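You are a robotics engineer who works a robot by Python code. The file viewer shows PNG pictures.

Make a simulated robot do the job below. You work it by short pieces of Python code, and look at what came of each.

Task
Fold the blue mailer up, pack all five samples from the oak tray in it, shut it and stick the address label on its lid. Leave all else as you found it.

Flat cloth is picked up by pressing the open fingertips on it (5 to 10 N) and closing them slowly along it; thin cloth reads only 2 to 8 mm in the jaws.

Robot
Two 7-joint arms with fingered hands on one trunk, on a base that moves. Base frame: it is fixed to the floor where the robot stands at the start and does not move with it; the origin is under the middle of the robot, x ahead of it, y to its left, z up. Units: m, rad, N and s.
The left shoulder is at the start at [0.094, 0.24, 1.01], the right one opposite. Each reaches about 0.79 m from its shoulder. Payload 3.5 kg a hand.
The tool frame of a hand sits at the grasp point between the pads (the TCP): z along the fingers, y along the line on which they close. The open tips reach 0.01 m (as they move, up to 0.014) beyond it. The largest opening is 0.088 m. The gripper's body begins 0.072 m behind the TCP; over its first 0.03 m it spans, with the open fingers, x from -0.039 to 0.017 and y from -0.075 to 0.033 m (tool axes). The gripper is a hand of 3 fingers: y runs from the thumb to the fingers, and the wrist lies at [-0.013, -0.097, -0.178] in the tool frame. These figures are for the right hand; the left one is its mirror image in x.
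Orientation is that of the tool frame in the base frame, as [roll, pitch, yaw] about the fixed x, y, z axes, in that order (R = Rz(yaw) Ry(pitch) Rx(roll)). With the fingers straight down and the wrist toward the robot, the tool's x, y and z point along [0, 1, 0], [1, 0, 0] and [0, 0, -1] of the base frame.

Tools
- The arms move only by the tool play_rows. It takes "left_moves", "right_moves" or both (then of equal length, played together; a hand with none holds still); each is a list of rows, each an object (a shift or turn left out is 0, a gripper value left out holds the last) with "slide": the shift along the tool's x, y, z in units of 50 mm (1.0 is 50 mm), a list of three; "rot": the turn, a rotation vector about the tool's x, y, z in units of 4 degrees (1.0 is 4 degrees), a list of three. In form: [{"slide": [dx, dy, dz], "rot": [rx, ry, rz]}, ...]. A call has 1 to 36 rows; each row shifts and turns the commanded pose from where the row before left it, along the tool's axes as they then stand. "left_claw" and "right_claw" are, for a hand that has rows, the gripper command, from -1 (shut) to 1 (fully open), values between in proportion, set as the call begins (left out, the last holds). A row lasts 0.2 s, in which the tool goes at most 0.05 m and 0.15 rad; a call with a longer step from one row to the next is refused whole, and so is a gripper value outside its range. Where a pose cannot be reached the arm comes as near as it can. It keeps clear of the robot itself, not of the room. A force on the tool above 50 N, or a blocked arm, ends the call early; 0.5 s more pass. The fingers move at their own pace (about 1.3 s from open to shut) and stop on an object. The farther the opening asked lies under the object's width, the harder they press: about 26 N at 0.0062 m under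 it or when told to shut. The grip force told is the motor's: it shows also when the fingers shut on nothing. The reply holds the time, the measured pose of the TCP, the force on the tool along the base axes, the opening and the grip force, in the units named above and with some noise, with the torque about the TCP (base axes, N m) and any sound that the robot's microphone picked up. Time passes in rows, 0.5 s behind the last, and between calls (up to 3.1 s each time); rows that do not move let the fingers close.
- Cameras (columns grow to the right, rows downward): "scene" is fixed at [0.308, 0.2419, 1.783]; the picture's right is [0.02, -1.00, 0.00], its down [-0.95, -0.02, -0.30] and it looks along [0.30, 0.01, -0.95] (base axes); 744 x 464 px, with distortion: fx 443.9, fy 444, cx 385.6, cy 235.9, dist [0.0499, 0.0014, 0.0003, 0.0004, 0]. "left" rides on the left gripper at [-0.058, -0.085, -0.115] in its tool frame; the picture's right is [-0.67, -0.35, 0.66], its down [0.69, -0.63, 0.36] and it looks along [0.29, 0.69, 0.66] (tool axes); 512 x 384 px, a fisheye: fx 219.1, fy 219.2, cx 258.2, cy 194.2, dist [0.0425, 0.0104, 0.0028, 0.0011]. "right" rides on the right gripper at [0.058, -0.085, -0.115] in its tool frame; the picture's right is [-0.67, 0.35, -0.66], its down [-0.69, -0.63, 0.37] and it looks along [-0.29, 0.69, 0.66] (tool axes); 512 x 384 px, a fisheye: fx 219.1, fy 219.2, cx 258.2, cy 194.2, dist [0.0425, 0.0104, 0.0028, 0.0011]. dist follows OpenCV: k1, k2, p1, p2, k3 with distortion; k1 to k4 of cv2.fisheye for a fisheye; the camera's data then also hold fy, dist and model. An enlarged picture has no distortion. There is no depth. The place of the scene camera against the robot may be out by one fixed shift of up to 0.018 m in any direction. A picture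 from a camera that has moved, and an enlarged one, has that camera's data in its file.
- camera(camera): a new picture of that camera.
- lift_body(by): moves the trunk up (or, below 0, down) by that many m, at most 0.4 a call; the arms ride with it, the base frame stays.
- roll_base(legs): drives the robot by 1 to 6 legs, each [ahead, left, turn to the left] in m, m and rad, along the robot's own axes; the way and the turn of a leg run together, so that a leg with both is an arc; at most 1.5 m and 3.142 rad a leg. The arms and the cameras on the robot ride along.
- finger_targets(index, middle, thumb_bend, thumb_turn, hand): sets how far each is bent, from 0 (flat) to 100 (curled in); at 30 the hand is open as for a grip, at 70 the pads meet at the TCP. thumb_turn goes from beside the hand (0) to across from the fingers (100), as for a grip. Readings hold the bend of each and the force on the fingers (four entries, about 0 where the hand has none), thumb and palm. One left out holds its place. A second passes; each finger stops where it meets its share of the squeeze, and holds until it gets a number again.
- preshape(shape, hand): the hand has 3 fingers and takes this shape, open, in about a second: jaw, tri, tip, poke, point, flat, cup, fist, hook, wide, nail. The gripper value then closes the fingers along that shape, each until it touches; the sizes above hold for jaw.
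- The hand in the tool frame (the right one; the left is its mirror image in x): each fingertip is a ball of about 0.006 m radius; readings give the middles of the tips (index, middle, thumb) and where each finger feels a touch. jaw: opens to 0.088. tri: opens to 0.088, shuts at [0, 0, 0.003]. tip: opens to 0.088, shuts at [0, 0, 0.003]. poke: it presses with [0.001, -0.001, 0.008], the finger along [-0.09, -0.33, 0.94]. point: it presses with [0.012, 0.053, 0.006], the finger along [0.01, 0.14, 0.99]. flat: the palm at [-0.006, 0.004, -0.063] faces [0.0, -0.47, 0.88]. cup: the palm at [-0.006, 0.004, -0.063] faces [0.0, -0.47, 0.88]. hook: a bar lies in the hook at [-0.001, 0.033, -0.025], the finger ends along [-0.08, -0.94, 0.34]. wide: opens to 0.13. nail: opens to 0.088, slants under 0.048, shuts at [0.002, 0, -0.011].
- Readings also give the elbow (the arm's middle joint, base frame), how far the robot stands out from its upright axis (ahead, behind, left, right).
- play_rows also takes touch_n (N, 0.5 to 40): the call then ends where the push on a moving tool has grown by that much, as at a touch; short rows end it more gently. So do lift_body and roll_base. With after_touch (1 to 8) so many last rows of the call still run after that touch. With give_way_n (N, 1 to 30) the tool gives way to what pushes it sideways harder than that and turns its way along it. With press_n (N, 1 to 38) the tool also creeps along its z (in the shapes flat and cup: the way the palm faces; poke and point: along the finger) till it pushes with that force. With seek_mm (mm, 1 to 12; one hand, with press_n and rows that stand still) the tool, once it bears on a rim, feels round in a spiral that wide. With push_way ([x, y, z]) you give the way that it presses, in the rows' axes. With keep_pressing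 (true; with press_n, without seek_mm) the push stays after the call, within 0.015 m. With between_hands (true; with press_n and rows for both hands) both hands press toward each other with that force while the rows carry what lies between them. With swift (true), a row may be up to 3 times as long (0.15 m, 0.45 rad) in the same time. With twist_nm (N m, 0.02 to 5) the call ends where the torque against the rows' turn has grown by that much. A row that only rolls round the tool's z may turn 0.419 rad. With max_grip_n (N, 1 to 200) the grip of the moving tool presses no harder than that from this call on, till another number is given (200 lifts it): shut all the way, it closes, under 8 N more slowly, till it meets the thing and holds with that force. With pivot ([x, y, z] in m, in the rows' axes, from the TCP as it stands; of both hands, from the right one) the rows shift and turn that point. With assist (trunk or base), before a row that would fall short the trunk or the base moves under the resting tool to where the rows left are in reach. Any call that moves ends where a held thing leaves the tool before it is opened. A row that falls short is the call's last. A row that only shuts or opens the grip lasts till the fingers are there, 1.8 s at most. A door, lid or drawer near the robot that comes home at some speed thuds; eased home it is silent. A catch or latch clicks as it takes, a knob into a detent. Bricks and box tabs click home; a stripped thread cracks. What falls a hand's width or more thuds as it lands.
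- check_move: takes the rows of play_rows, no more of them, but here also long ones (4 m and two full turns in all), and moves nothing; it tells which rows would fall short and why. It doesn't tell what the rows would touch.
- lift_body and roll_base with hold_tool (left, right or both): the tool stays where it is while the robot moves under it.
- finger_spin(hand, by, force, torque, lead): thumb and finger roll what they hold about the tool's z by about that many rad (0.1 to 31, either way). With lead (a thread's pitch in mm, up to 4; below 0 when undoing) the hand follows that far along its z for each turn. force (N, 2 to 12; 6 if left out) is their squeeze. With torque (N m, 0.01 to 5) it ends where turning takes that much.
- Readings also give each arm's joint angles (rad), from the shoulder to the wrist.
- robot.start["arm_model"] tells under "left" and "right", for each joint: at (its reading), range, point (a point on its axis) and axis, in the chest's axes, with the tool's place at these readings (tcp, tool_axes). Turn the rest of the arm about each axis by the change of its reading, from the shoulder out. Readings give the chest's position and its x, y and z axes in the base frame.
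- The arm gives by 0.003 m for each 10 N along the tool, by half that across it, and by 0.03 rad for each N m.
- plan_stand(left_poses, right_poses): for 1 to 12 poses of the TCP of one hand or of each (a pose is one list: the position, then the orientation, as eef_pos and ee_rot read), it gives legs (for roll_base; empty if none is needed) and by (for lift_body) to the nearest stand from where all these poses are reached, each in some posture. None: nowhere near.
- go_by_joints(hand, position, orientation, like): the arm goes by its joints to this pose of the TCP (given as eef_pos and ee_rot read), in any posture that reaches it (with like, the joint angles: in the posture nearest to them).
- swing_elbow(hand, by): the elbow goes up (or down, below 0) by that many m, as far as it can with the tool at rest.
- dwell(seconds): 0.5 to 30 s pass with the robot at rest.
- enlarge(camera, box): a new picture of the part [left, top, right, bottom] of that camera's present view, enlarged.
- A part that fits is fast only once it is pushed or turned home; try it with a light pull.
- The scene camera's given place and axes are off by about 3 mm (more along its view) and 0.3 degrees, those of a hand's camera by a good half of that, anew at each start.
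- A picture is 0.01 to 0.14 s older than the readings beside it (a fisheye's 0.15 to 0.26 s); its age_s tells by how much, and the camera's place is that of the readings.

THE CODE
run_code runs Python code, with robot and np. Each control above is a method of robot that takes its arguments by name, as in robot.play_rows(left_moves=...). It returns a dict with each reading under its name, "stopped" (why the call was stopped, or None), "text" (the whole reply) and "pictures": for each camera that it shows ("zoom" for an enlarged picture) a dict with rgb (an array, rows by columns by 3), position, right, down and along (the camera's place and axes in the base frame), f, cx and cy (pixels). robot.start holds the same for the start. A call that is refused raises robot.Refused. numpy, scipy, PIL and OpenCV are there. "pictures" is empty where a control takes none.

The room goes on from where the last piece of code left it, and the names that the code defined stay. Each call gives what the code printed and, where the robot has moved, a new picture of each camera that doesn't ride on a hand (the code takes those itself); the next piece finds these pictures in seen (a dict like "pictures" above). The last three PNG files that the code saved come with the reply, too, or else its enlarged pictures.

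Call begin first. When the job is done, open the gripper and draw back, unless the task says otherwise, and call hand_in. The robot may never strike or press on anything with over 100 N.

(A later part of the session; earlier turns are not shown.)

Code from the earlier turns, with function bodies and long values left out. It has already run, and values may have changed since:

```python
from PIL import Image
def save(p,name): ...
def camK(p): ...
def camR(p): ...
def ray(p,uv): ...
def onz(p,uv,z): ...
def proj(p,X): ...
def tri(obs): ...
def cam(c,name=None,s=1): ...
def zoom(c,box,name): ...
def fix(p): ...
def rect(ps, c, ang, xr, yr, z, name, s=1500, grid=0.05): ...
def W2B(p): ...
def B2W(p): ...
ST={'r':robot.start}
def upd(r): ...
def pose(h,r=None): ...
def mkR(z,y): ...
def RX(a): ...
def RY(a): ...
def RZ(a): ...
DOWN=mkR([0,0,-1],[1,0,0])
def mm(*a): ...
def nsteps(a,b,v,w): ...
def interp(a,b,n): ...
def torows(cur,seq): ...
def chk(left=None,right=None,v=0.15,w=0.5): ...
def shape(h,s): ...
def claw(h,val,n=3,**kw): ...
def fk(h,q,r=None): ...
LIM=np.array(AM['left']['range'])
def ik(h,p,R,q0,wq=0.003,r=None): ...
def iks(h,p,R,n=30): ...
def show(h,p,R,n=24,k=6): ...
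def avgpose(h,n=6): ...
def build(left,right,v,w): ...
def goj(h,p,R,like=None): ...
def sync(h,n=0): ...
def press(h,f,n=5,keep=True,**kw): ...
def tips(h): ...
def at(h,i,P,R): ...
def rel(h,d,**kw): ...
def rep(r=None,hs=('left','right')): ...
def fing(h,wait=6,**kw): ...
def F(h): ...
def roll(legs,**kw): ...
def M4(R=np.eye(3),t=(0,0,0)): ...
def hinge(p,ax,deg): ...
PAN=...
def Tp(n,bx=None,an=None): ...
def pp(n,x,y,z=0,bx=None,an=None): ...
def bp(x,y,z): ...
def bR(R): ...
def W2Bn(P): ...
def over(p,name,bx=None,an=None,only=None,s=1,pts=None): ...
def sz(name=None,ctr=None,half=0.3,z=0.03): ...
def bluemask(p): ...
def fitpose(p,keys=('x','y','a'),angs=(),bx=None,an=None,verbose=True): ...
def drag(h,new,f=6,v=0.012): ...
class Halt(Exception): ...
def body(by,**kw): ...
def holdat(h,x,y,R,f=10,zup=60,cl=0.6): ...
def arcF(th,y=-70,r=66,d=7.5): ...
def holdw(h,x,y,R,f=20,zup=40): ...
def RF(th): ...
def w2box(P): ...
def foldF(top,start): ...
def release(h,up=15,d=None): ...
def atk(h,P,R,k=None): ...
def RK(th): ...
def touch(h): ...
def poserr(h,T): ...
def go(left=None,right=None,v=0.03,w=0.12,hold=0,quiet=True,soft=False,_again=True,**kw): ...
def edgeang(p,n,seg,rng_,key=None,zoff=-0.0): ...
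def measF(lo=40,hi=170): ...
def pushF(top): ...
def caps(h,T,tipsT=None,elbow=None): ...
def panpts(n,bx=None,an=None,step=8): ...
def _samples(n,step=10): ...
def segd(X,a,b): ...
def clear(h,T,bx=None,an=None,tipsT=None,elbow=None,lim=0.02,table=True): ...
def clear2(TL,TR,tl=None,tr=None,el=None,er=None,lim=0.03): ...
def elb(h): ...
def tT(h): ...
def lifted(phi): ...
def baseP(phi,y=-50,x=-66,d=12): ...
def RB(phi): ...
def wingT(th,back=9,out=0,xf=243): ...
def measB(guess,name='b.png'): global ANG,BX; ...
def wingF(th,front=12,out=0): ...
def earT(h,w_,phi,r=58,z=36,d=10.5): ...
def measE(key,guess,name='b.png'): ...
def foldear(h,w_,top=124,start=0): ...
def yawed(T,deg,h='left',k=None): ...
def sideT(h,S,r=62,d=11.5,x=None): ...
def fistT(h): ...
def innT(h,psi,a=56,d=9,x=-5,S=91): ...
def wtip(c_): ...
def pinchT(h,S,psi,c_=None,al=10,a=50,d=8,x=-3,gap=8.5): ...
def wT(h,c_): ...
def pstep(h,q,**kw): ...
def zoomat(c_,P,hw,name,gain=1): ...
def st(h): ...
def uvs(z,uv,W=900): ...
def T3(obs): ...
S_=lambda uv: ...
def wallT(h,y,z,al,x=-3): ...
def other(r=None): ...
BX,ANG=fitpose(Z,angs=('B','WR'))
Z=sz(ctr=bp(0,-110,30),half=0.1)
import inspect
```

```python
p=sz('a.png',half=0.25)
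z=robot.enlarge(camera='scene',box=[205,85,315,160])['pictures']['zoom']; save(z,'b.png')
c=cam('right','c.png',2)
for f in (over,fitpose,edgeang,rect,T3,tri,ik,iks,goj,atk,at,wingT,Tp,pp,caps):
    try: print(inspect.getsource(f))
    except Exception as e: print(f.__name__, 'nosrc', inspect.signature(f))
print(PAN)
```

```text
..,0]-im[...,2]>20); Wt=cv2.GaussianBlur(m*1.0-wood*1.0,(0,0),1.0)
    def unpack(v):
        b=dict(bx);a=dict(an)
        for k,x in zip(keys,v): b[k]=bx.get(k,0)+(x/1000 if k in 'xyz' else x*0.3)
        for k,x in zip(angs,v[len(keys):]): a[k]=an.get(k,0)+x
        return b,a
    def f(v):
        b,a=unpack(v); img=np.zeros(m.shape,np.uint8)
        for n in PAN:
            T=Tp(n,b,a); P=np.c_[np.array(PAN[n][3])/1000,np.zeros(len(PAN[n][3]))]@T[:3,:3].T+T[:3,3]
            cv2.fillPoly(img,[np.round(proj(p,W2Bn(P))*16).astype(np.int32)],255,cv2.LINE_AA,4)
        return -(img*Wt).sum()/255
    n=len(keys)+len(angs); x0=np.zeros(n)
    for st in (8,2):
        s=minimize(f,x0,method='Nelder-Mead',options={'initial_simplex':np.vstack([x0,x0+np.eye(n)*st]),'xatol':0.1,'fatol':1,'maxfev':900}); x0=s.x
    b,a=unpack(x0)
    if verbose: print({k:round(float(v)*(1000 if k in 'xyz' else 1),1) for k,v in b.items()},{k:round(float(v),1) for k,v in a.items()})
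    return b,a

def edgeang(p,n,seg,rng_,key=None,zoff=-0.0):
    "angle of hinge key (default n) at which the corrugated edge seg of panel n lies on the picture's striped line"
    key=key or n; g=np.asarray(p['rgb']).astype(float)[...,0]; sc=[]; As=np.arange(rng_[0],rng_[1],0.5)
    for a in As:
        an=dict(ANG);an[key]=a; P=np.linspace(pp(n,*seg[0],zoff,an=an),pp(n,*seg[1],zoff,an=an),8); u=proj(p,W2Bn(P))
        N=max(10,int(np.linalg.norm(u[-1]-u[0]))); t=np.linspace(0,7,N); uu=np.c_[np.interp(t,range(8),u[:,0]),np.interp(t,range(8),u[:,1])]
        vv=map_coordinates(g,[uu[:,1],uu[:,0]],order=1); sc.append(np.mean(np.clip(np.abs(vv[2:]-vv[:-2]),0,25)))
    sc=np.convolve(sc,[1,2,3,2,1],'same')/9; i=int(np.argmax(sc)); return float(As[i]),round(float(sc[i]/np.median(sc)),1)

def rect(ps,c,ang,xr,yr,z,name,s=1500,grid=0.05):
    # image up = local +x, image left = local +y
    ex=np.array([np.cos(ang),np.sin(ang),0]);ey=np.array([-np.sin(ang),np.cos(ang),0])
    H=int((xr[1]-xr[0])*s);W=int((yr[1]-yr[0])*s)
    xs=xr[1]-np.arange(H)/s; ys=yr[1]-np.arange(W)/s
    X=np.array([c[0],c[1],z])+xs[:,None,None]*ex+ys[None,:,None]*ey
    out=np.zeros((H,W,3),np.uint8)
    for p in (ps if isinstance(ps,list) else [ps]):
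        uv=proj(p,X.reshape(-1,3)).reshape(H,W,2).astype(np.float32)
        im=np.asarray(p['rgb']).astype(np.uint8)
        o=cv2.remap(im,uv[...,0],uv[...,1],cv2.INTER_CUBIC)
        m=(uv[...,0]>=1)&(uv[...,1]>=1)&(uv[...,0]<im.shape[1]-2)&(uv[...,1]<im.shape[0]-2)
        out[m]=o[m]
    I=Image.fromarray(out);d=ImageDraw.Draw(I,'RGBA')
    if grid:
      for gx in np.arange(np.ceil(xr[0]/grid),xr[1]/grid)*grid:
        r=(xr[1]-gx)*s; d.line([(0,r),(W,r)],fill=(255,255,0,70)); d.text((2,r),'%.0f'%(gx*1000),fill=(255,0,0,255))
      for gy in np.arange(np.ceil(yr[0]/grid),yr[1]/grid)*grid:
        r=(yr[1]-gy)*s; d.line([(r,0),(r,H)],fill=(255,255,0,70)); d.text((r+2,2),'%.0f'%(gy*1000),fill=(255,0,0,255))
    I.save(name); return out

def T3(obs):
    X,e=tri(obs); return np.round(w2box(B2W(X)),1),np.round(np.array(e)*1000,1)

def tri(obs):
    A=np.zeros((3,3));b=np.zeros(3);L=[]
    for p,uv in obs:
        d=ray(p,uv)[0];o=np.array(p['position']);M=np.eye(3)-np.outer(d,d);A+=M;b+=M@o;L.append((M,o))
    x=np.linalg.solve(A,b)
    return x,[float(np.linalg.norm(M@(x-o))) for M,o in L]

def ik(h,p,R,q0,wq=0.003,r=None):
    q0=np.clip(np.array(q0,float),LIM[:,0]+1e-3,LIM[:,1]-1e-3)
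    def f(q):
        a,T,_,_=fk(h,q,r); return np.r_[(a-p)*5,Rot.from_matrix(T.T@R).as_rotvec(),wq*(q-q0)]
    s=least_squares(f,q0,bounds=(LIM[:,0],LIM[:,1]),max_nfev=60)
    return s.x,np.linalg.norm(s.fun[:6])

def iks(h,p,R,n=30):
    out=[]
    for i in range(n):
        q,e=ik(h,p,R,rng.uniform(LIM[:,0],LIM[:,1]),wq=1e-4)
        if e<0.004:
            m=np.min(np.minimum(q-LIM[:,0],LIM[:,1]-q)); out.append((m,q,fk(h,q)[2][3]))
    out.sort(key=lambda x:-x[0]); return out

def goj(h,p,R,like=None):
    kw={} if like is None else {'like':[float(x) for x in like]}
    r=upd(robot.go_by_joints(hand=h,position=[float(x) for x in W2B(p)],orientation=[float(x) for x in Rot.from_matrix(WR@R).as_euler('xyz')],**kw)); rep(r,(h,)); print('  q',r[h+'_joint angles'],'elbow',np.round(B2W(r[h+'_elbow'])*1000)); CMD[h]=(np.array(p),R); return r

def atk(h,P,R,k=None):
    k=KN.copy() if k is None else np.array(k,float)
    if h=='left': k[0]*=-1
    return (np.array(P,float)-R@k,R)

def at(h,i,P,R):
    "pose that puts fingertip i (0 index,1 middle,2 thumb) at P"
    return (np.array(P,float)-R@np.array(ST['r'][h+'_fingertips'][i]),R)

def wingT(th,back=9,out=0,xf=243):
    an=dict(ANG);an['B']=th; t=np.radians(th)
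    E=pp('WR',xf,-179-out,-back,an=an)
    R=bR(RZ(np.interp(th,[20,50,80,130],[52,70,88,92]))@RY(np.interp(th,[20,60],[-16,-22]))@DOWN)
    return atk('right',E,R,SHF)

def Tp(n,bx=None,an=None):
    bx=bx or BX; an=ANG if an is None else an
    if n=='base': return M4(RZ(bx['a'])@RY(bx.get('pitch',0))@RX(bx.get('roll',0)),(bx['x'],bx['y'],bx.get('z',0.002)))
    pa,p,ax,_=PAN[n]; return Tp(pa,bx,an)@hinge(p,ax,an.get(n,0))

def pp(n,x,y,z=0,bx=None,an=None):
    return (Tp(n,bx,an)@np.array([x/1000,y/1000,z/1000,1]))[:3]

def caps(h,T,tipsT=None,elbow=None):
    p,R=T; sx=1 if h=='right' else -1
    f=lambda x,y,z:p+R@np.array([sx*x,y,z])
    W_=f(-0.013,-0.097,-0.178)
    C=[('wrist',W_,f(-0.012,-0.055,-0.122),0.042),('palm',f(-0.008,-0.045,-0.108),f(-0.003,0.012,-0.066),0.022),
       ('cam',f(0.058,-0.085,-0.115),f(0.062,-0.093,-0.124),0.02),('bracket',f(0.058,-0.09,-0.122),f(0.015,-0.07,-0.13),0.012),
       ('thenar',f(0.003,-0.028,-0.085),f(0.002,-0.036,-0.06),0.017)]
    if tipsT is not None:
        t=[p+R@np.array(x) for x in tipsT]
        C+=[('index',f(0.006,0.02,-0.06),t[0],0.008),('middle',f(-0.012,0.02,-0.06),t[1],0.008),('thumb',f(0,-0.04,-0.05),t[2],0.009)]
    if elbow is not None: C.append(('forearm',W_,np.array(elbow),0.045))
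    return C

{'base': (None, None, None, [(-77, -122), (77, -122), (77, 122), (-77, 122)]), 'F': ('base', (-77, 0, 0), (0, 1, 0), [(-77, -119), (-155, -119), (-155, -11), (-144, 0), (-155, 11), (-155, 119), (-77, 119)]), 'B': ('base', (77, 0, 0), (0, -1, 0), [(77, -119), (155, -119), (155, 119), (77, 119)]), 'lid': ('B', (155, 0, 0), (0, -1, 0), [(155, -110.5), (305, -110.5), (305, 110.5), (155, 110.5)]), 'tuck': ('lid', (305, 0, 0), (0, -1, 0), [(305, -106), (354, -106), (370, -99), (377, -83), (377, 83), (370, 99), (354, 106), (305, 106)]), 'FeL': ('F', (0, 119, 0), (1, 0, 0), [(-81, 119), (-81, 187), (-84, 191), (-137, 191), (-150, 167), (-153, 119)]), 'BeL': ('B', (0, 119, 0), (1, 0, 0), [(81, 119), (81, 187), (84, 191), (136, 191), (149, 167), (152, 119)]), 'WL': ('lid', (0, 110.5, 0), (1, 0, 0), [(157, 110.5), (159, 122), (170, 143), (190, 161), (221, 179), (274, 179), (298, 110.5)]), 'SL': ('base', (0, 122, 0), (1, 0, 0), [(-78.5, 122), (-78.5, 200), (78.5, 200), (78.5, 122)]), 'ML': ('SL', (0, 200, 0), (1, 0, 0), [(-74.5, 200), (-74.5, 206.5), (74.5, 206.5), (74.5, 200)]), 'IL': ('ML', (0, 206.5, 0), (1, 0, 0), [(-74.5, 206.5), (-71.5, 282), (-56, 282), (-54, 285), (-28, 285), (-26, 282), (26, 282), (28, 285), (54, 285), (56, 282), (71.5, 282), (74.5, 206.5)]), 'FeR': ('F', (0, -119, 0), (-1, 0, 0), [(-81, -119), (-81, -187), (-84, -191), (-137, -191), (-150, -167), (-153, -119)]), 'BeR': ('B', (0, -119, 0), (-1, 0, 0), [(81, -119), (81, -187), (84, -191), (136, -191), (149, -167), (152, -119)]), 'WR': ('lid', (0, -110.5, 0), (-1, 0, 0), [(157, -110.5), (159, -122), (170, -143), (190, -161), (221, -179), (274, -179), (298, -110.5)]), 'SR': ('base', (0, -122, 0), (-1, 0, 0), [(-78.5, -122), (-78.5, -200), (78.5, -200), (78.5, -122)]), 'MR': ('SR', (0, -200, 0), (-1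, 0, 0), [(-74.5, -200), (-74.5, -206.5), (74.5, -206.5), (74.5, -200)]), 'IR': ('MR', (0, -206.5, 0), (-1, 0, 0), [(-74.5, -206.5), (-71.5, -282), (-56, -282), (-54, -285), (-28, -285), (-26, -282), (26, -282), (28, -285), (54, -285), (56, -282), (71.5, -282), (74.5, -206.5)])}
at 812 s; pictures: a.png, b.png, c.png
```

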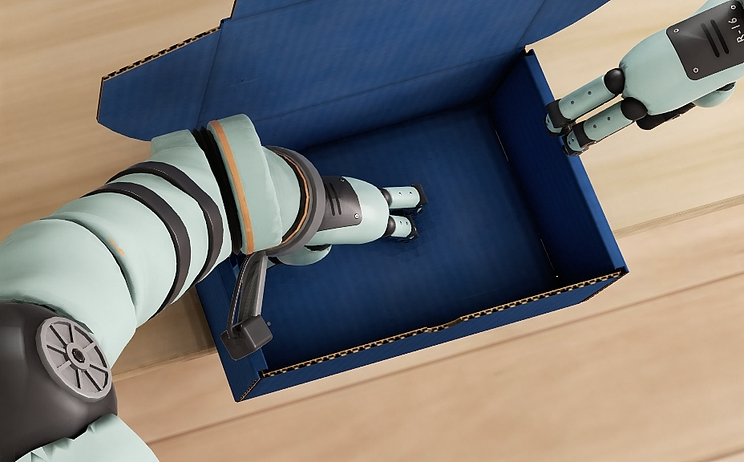

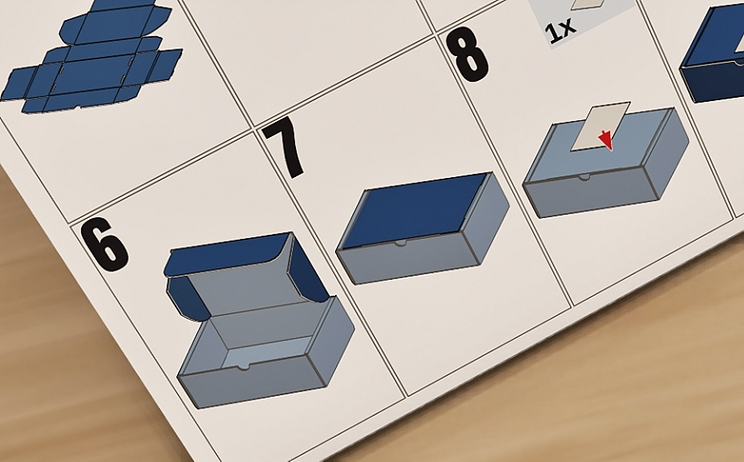

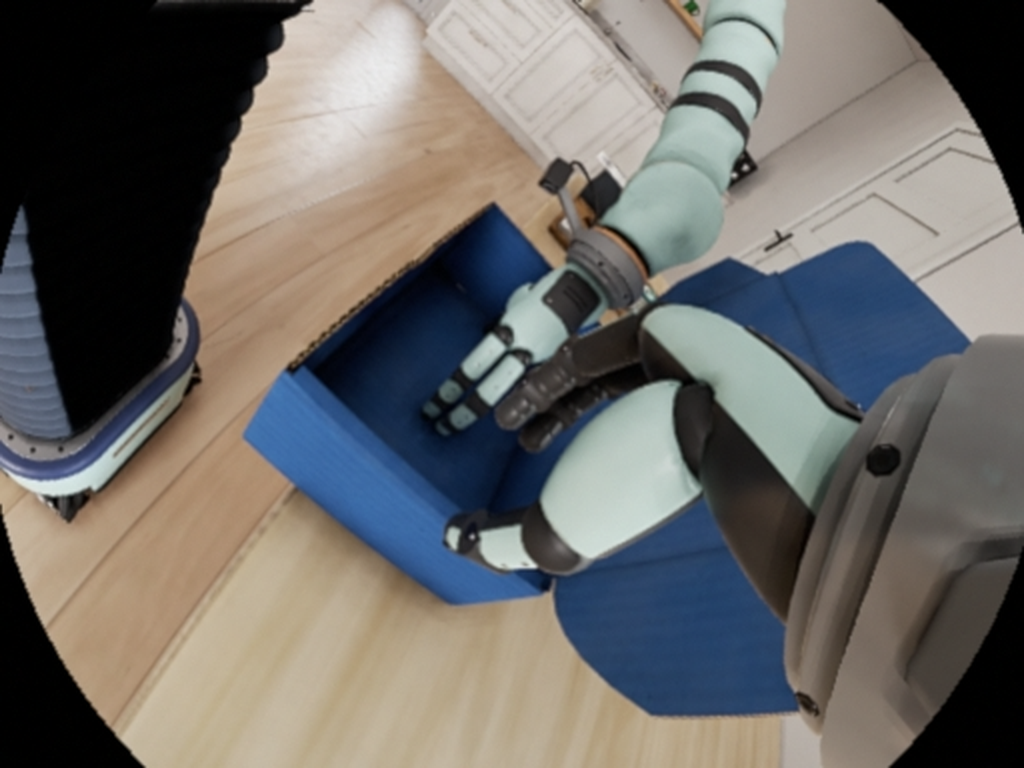

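```python
release('left',20)
rep(hs=('left',))
go(left=(bp(0,36,120),None),soft=True)
rep()
p=sz('a.png',half=0.25)
b,a=fitpose(p,['x','y','a'],['lid','WR','WL','tuck'])
over(p,'b.png',b,a)
print(ST['r']['text'])
```

```text
t 813.4 
 l p=[-139.7   33.1   27.5] z=[ 0.    0.01 -1.  ] y=[-0.05 -1.   -0.01] F=[ 0.2 -0.6  0.2] w=0.1025 gf=0.1 ff=[0.0, 0.1, 0.1, 0.0, 0.1, 0.1]
t 814.6 
 l p=[-140.    35.4  120.5] z=[ 0.    0.01 -1.  ] y=[-0.05 -1.   -0.01] F=[ 0.5 -0.4 -0.5] w=0.1030 gf=0.1 ff=[0.0, 0.1, 0.0, 0.1, 0.0, 0.1]
 r p=[-149.3 -122.   129.3] z=[ 0.    0.09 -1.  ] y=[0.05 0.99 0.09] F=[ 0.1 -1.   0.2] w=0.0382 gf=0.2 ff=[0.1, 0.0, 0.0, 0.0, 0.0, 0.1]
{'x': -143.0, 'y': -2.0, 'a': -2.8} {'F': 90.0, 'B': 90.0, 'lid': -7.5, 'WR': -5.3, 'FeR': 90.0, 'BeR': 90.0, 'FeL': 90.0, 'BeL': 90.0, 'SL': 90.0, 'ML': 90.0, 'IL': 90.0, 'SR': 90.0, 'MR': 90.0, 'IR': 90.0, 'WL': 0.3, 'tuck': 8.3}
t: 814.6
left_eef_pos: [0.6095, -0.0103, 0.8405]
left_ee_rot: [-3.133, -0.002, 0.296]
left_ft_force: [0.6, -0.2, -0.5]
left_wrist_torque: [-0.03, 0.01, -0.02]
left_grip_width: 0.103
left_gripper_force: 0.1
left_shape: wide
left_bend: [25.0, 25.0, 3.0, 99.0]
left_finger forces: [0.0, 0.1, 0.0, 0.1, 0.0, 0.1]
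left_fingertips: [[-0.0048, 0.0577, -0.0023], [0.0109, 0.0582, -0.0008], [0.0005, -0.0581, -0.0028]]
left_joint angles: [2.126, 0.806, -2.169, 1.735, -0.433, 0.499, 1.73]
left_elbow: [0.4044, 0.2078, 1.2019]
right_eef_pos: [0.6546, -0.1613, 0.8493]
right_ee_rot: [3.053, -0.004, -2.842]
right_ft_force: [0.4, -0.9, 0.2]
right_wrist_torque: [0.01, -0.01, -0.04]
right_grip_width: 0.0382
right_gripper_force: 0.2
right_shape: wide
right_bend: [52.0, 53.0, 53.0, 100.0]
right_finger forces: [0.1, 0.0, 0.0, 0.0, 0.0, 0.1]
right_fingertips: [[0.0053, 0.0253, 0.0033], [-0.0088, 0.0256, 0.0029], [-0.0003, -0.026, 0.0033]]
right_joint angles: [1.077, 1.063, -0.805, 1.876, 2.096, -1.255, -0.312]
right_elbow: [0.5931, -0.5328, 0.9991]
left joints allow a turn about the tool's z of: [6.283, -1.571]
trunk travel left (down, up): [-0.162, 0.293]
robot x, y, heading: [0.1612, -0.2092, 0.352]
stands out: [0.561, 0.265, 0.384, 0.522]
chest position: [0.2004, -0.1985, 1.0801]
chest axes: [[0.9151, 0.3325, -0.2282], [-0.3414, 0.9399, 0.0006], [0.2147, 0.0774, 0.9736]]
at 815 s; pictures: scene, a.png, b.png
```

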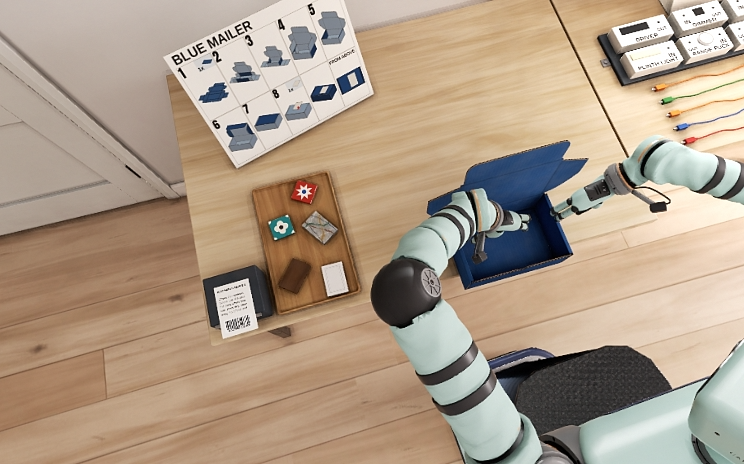

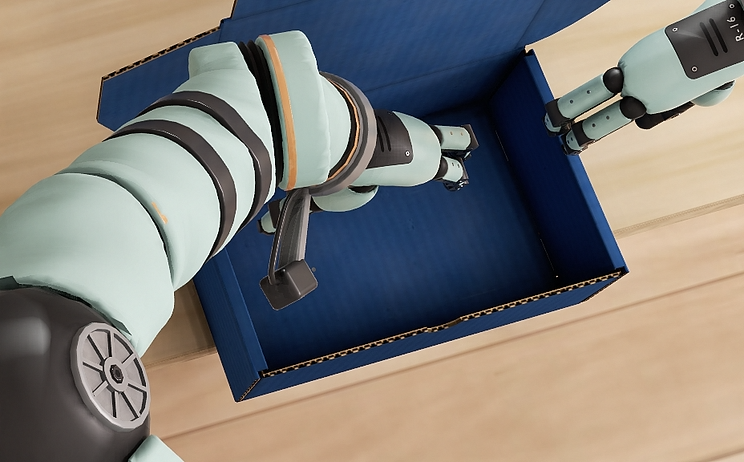

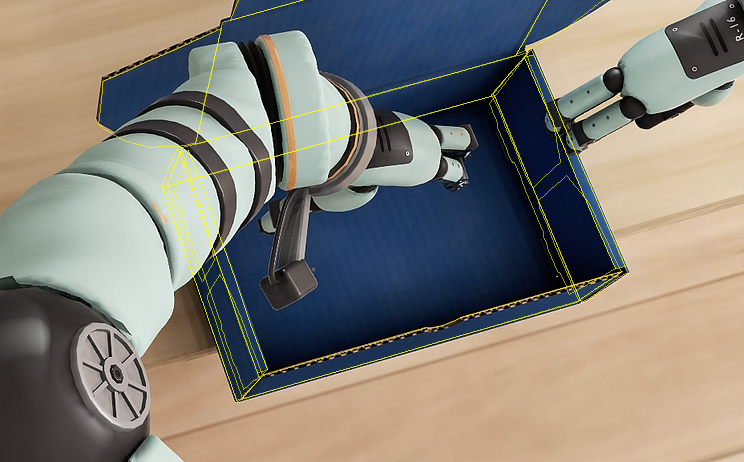

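```python
BX.update(x=b['x'],y=b['y'],a=b['a']); ANG.update(lid=-7,WR=-3)
go(left=[(bp(-20,40,150),None),(mm(-200,200,190),RZ(-60)@DOWN),(mm(-170,330,190),RZ(-30)@DOWN)])
print(ST['r']['left_joint angles'])
go(right=[wallT('right',118,110,0),wallT('right',118,58,0)],v=0.01,touch_n=4)
rep(hs=('right',))
claw('right',-1,n=6,max_grip_n=12)
rep(hs=('right',)); print(touch('right'))
p=sz('a.png',half=0.25)
```

```text
[0.377, 1.108, 0.234, 2.138, -2.395, 1.78, 2.646]
t 823.9 
 r p=[-148.8 -120.2   57.6] z=[-0.  0. -1.] y=[0.05 1.   0.  ] F=[-0.4 -0.2 -0.1] w=0.0382 gf=0.1 ff=[0.0, 0.0, 0.0, 0.1, 0.1, 0.1]
t 826.7 
 r p=[-149.  -119.5   57.5] z=[-0.  0. -1.] y=[0.05 1.   0.  ] F=[-0.7  0.9  0.3] w=0.0050 gf=12.1 ff=[7.2, 4.3, 0.1, 0.0, 11.3, 0.1]
  right_touch: [[0.005, 0.0052, 0.0028], [-0.0091, 0.0051, 0.0036], [0.0002, -0.0048, 0.0023]]
[[0.005, 0.0052, 0.0028], [-0.0091, 0.0051, 0.0036], [0.0002, -0.0048, 0.0023]]
at 827 s; pictures: scene, a.png
```

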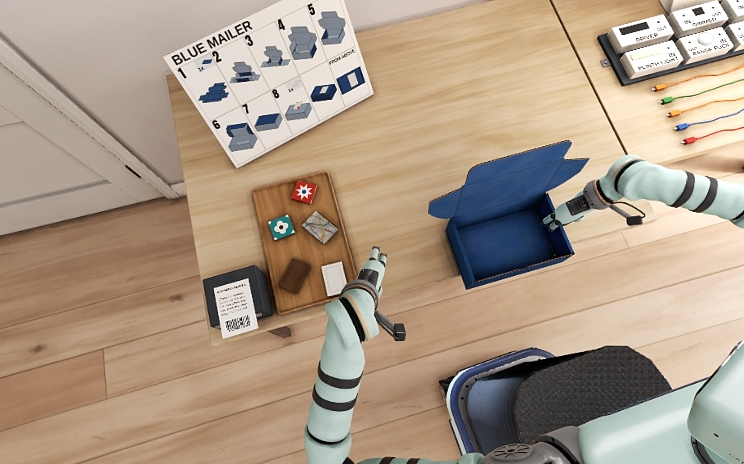

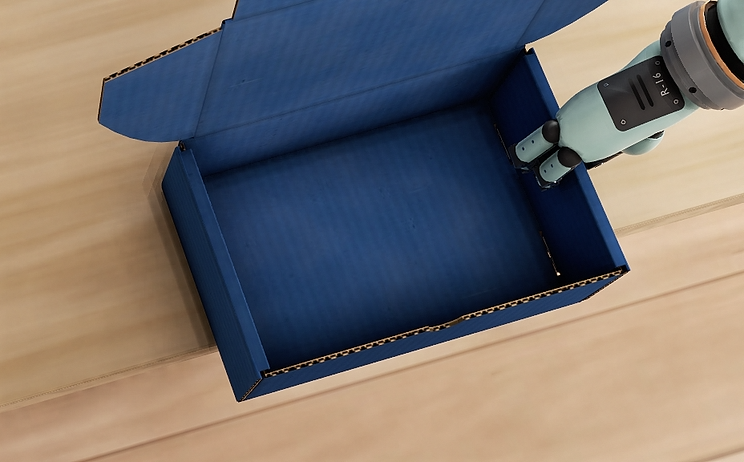

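```python
old=dict(BX); tgt=dict(BX); tgt.update(x=-0.075,y=0.035,a=0.0)
BX.update(tgt); Tn=wallT('right',118,58,0); BX.update(old)
go(right=Tn,v=0.005,w=0.02,hold=1,soft=True); rep(hs=('right',))
BX.update(tgt)
claw('right',-0.4,n=5); rep(hs=('right',))
go(right=wallT('right',118,125,0),v=0.015,soft=True)
go(right=(mm(-150,-220,170),RZ(60)@DOWN),max_grip_n=200)
p=sz('a.png',half=0.36,z=0.12)
b,a=fitpose(p,['x','y','a'],['lid','WR','WL','tuck'])
over(p,'b.png',b,a)
```

```text
t 830.4 
 r p=[-75.8 -80.9  59.4] z=[-0.   -0.01 -1.  ] y=[-0.    1.   -0.01] F=[-0.5  0.3  0. ] w=0.0049 gf=12.1 ff=[6.2, 4.9, 0.0, 0.1, 11.4, 0.0]
  right_touch: [[0.0058, 0.0051, 0.003], [-0.0082, 0.0047, 0.0044], [0.0012, -0.0052, 0.0033]]
t 832.6 
 r p=[-75.8 -81.3  59.5] z=[-0.   -0.01 -1.  ] y=[-0.    1.   -0.01] F=[ 0.  -0.2  0.3] w=0.0380 gf=0.1 ff=[0.0, 0.0, 0.1, 0.0, 0.0, 0.0]
{'x': -77.2, 'y': 33.6, 'a': 1.7} {'F': 90.0, 'B': 90.0, 'lid': -5.7, 'WR': -2.2, 'FeR': 90.0, 'BeR': 90.0, 'FeL': 90.0, 'BeL': 90.0, 'SL': 90.0, 'ML': 90.0, 'IL': 90.0, 'SR': 90.0, 'MR': 90.0, 'IR': 90.0, 'WL': -1.2, 'tuck': 0.9}
at 836 s; pictures: scene, a.png, b.png
```

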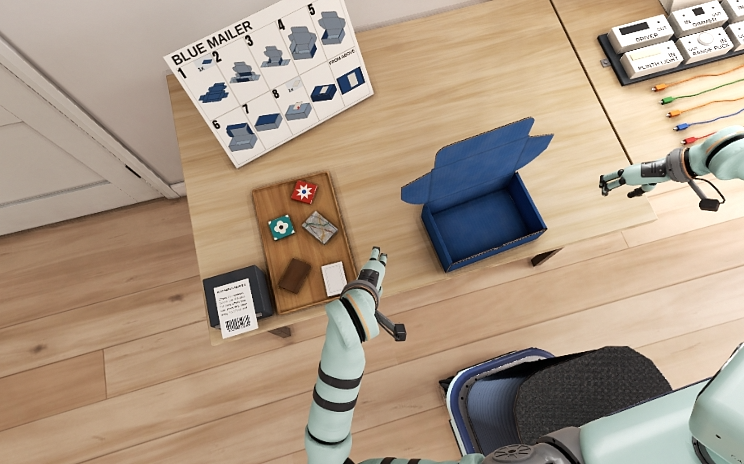

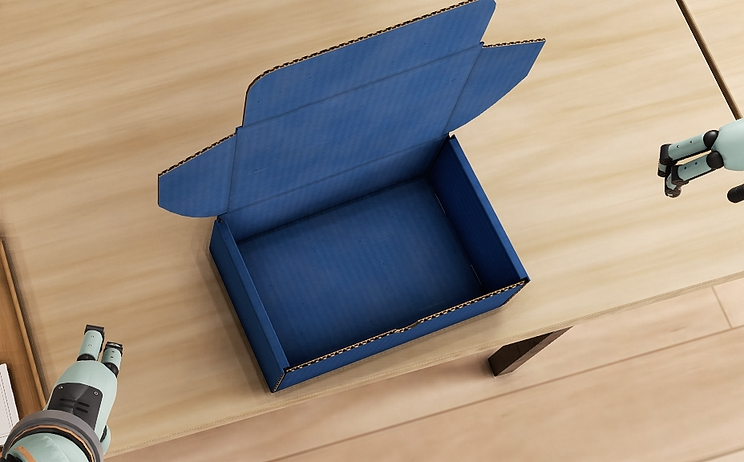

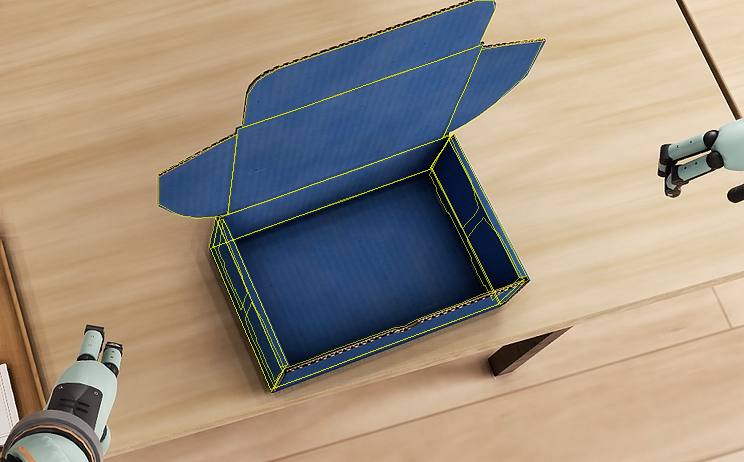

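```python
BX.update(x=b['x'],y=b['y'],a=b['a']); ANG.update(lid=-5.7,WR=-2,WL=-1,tuck=1)
S=fix(seen['scene'])
for nm,uv,z in [('leg R foot',(533,264),0),('leg L foot',(272,332),0),('base front',(490,357),0.15),('base front2',(540,349),0.15),('base FL',(448,385),0.15),('bellows',(610,346),0.6),('bellows',(610,346),0.7)]:
    print(nm,np.round(B2W(onz(S,uv,z)[0] if np.ndim(onz(S,uv,z))>1 else onz(S,uv,z))*1000))
print(B2W(np.array([0.1612,-0.2092,0])))
Z1=fix(robot.enlarge(camera='scene',box=[240,165,370,320])['pictures']['zoom']); save(Z1,'a.png')
Z2=fix(robot.enlarge(camera='scene',box=[190,255,300,345])['pictures']['zoom']); save(Z2,'b.png')
L0=cam('left','c.png',2)
```

```text
leg R foot [-117. -348. -720.]
leg L foot [ -35.  736. -720.]
base front [-395.   -1. -570.]
base front2 [-426. -179. -570.]
base FL [-434.  173. -570.]
bellows [-452. -198. -120.]
bellows [-443. -150.  -20.]
[-0.6293  0.002  -0.72  ]
at 836 s; pictures: a.png, b.png, c.png
```

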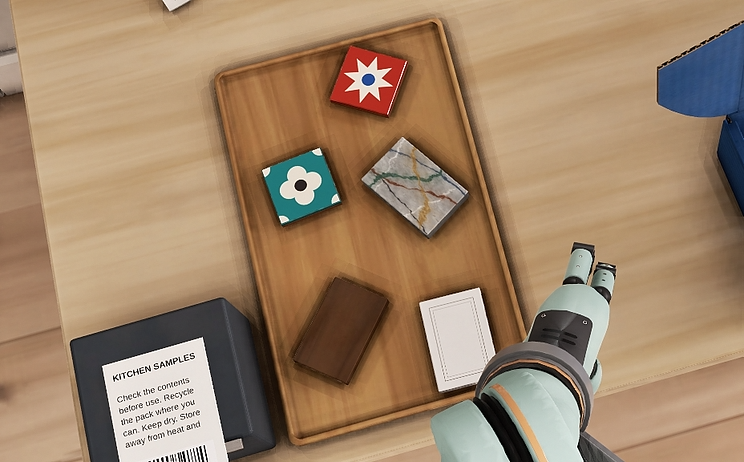

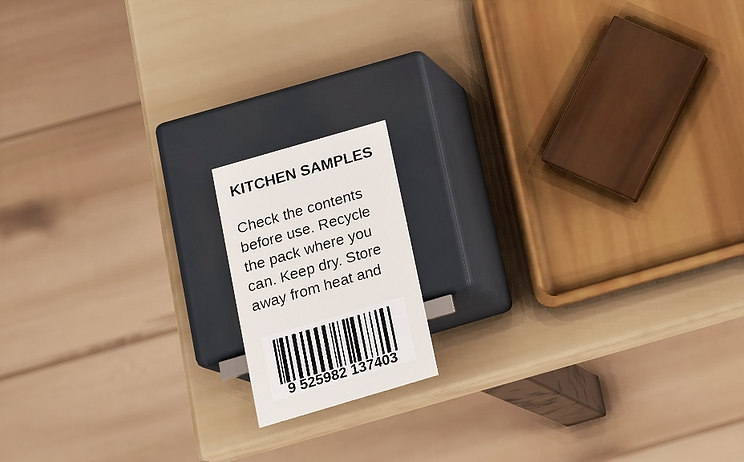

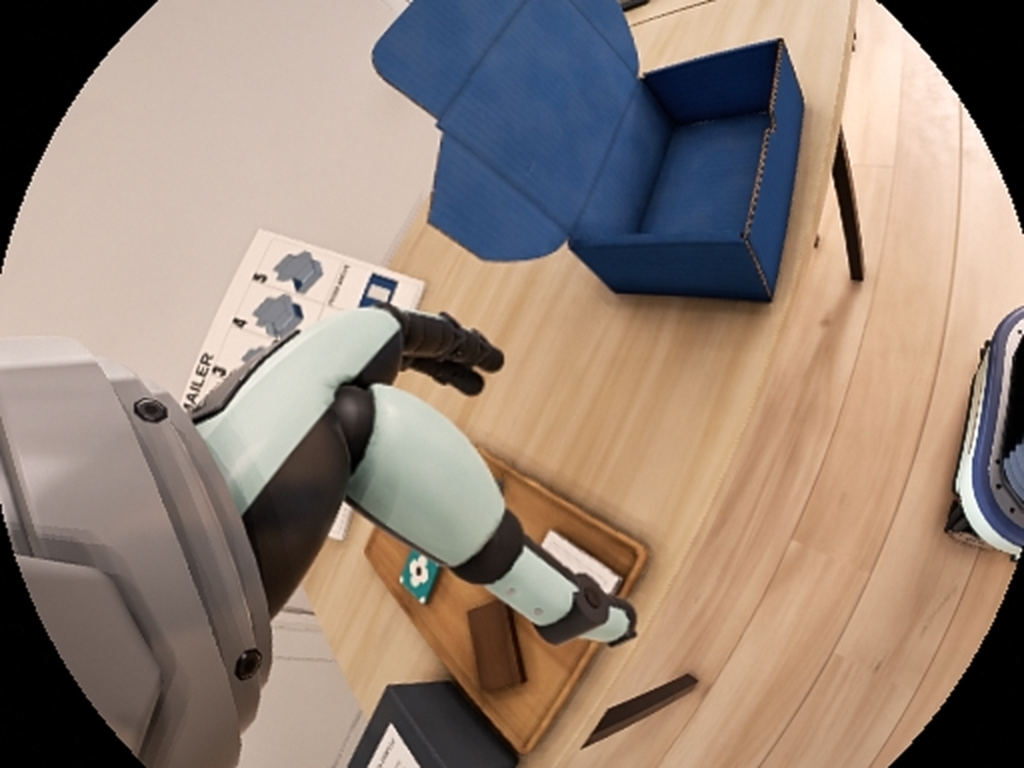

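```python
go(right=(mm(-250,-330,200),RZ(30)@DOWN))
shape('left','jaw')
roll([[0.09,0.18,0]])
rep(); print(ST['r']['left_joint angles'])
V=[]
go(left=(mm(-60,330,110),RZ(10)@DOWN)); V.append(cam('left','a.png',2))
go(left=(mm(-60,520,120),RZ(10)@DOWN)); V.append(cam('left','b.png',2))
print(ST['r']['left_joint angles'])
```

```text
None [0.1798, -0.0067, 0.348] [-499.  186.  360.]
t 840.5 
 l p=[-77.8 517.1 190.2] z=[-0.  0. -1.] y=[ 0.87 -0.5  -0.  ] F=[ 0.5 -0.1 -0.2] w=0.0829 gf=0.0 ff=[0.0, 0.0, 0.0, 0.1, 0.1, 0.0]
 r p=[-155.4 -145.3  200.9] z=[-0. -0. -1.] y=[ 0.86  0.5  -0.  ] F=[ 0.2 -0.2 -0.1] w=0.0380 gf=0.1 ff=[0.0, 0.0, 0.1, 0.1, 0.0, 0.0]
[0.38, 1.108, 0.229, 2.135, -2.395, 1.778, 2.644]
t 842.2 
 l p=[-70.8 446.8 160.4] z=[-0.01 -0.01 -1.  ] y=[ 0.96 -0.27 -0.01] F=[-0.3 -0.1 -0.9] w=0.0828 gf=0.1 ff=[0.0, 0.1, 0.0, 0.1, 0.1, 0.1]
  | left hand out of reach, approached as far as the arm can: row 3 (row 3: joint 5, 7 at its end (1 is at the shoulder); short by 0.012 m and 0.052 rad)
Traceback (most recent call last):
  File "code104", line 6, in <module>
    go(left=(mm(-60,330,110),RZ(10)@DOWN)); V.append(cam('left','a.png',2))
    ~~^^^^^^^^^^^^^^^^^^^^^^^^^^^^^^^^^^^^
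  File "code46", line 26, in go
    if (bad or (r['stopped'] and 'touch_n' not in kw)) and not soft: raise Halt(r['stopped'] or 'short/off')
                                                                     ^^^^^^^^^^^^^^^^^^^^^^^^^^^^^^^^^^^^^^^
Halt: short/off
at 842 s; pictures: scene
```

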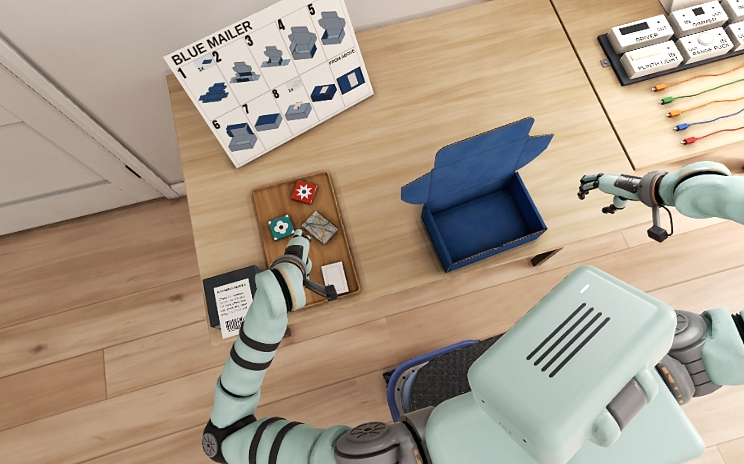

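```python
print(LIM); print(ST['r']['left_joint angles'], ST['r']['right_joint angles'])
for P,yaw in ((mm(-40,450,230),-45),(mm(100,450,20),0),(mm(100,450,20),-45),(mm(-70,70,20),-90)):
    o=iks('left',P,RZ(yaw)@DOWN,n=40); print(P,yaw)
    seenf=set()
    for m,q,e in o:
        key=(q[4]>0,q[5]>0,q[2]>-1.2)
        if key in seenf: continue
        seenf.add(key); print('  ',round(m,2),np.round(q,2),np.round(e*1000))
```

```text
[[-1.1519  2.9671]
 [-0.4014  2.5656]
 [-2.5656  2.5656]
 [ 0.0349  2.5133]
 [-2.8623  2.8623]
 [-2.8623  2.8623]
 [-3.002   3.002 ]]
[0.518, 0.958, -0.033, 2.281, -2.852, 1.93, 3.012] [0.763, 2.269, -0.829, 2.416, 2.03, -0.407, 0.065]
[-0.04  0.45  0.23] -45
   0.52 [ 0.75  0.94  0.06  2.    2.   -2.05  0.6 ] [-287.  641.  222.]
   0.51 [ 0.75  1.07 -0.03  1.99 -2.33  1.86  2.5 ] [-298.  663.  250.]
   0.28 [ 2.39 -0.06  2.29  2.02  1.2   1.93  0.33] [-198.  272.  495.]
   0.21 [ 1.56  1.67 -1.3   2.03 -1.55  0.93  2.8 ] [-333.  692.  439.]
   0.2 [ 2.45  0.    2.37  2.02 -0.8  -1.81 -1.64] [-203.  283.  517.]
   0.11 [ 2.51  1.57 -2.45  2.01  2.27 -0.6  -0.14] [-330.  661.  516.]
[0.1  0.45 0.02] 0
   1.07 [ 0.81  0.7  -0.43  1.45  0.92 -1.36  0.91] [-260.  575.  173.]
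   1.05 [ 1.26  1.05 -1.32  1.47  1.08 -0.92  1.29] [-217.  615.  302.]
   0.46 [ 1.74  0.99 -2.1   1.46 -2.4   0.54 -1.78] [-179.  573.  390.]
   0.11 [ 0.97  0.91 -0.81  1.46 -2.75  1.16 -2.69] [-243.  608.  231.]
   0.11 [ 1.92 -0.14  2.45  1.45  2.09  0.87  1.46] [-165.  287.  351.]
   0.09 [ 1.15 -0.31  1.14  1.46 -0.01 -1.44 -0.29] [-235.  304.  173.]
[0.1  0.45 0.02] -45
   1.14 [ 0.97  0.86 -0.65  1.17  1.71 -1.11 -0.26] [-237.  598.  226.]
   0.73 [ 0.96  0.85 -0.63  1.17 -2.05  1.12  2.27] [-237.  596.  224.]
   0.69 [ 1.38  1.05 -1.53  1.19 -1.21  0.62  2.31] [-206.  607.  323.]
   0.67 [ 1.34  1.04 -1.46  1.18  2.2  -0.65 -0.48] [-208.  608.  317.]
   0.32 [ 1.55 -0.09  1.85  1.18 -0.1  -1.73 -1.21] [-165.  338.  264.]
   0.23 [1.78 0.05 2.34 1.18 1.73 1.47 0.78] [-145.  352.  329.]
   0.15 [ 1.81  0.89 -2.42  1.17  0.26  0.44  1.45] [-166.  548.  396.]
   0.02 [ 1.85  0.83 -2.54  1.17 -2.4  -0.48 -1.62] [-160.  533.  403.]
[-0.07  0.07  0.02] -90
   0.8 [ 1.43  0.39 -1.38  1.4   1.72 -0.87 -0.14] [-154.  429.  264.]
   0.59 [ 1.18  0.29 -1.01  1.39 -2.27  1.23  2.35] [-188.  423.  195.]
   0.57 [ 1.04  0.17 -0.79  1.39  1.45 -1.44 -0.13] [-215.  404.  160.]
   0.53 [ 1.89  0.33 -2.03  1.39 -0.79  0.31  2.29] [-138.  374.  380.]
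   0.32 [ 2.02  0.23 -2.24  1.39  0.15  0.25  1.56] [-147.  340.  409.]
   0.23 [ 2.08  0.18 -2.33  1.38 -2.47 -0.29 -1.74] [-153.  324.  419.]
   0.03 [ 0.79 -0.37 -0.1   1.37  2.83  1.99  1.45] [-309.  285.  124.]
at 842 s; pictures: none, as the robot has not moved
```

```python
go(left=(mm(-40,520,280),RZ(-40)@DOWN))
print(ST['r']['left_joint angles'])
q,e=ik('left',mm(20,520,280),RZ(-30)@DOWN,[0.9,1.0,-0.4,1.8,1.5,-1.5,0.6]); print(np.round(q,2),e)
try: goj('left',mm(20,520,280),RZ(-30)@DOWN,like=q)
except robot.Refused as ex: print('REFUSED',ex)
```

```text
[0.749, 1.187, 0.136, 1.871, -2.285, 1.988, 2.368]
[ 0.96  1.3  -0.22  1.71  1.99 -1.69  0.51] 8.286765800879822e-06
t 848.1 
 l p=[ 19.2 521.  280. ] z=[-0. -0. -1.] y=[ 0.87 -0.5  -0.  ] F=[ 0.2  0.6 -0.7] w=0.0828 gf=0.0 ff=[0.0, 0.0, 0.0, 0.0, 0.0, 0.0]
  q [0.974, 1.325, -0.255, 1.714, 2.004, -1.663, 0.508] elbow [-295.  685.  331.]
at 848 s; pictures: scene
```

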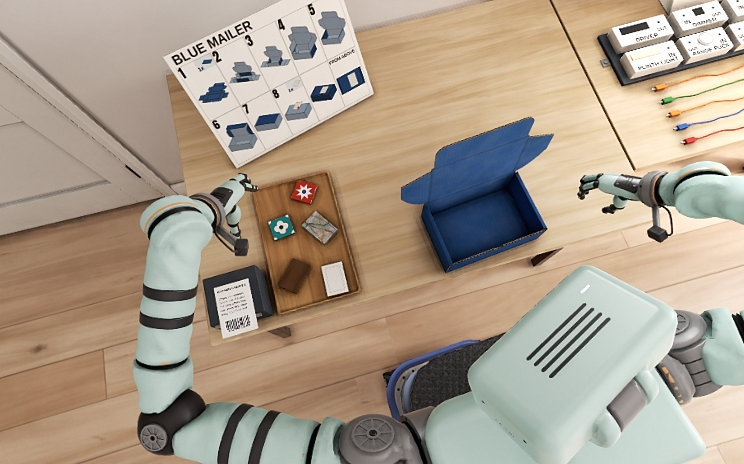

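```python
Z1=fix(robot.enlarge(camera='scene',box=[245,168,365,315])['pictures']['zoom'])
V=[]
go(left=(mm(-40,540,140),RZ(-15)@DOWN)); robot.dwell(seconds=0.5); V.append(cam('left','a.png',2))
go(left=(mm(110,570,120),RZ(-70)@DOWN)); robot.dwell(seconds=0.5); V.append(cam('left','b.png',2))
print(ST['r']['left_joint angles'])
Image.fromarray(np.asarray(Z1['rgb'])).resize((Z1['rgb'].shape[1]*2,Z1['rgb'].shape[0]*2),Image.LANCZOS).save('c.png'); print(Z1['rgb'].shape)
```

```text
[1.292, 0.843, -0.344, 0.489, 2.093, -1.899, -0.846]
(462, 744, 3)
at 853 s; pictures: scene, a.png, b.png, c.png
```

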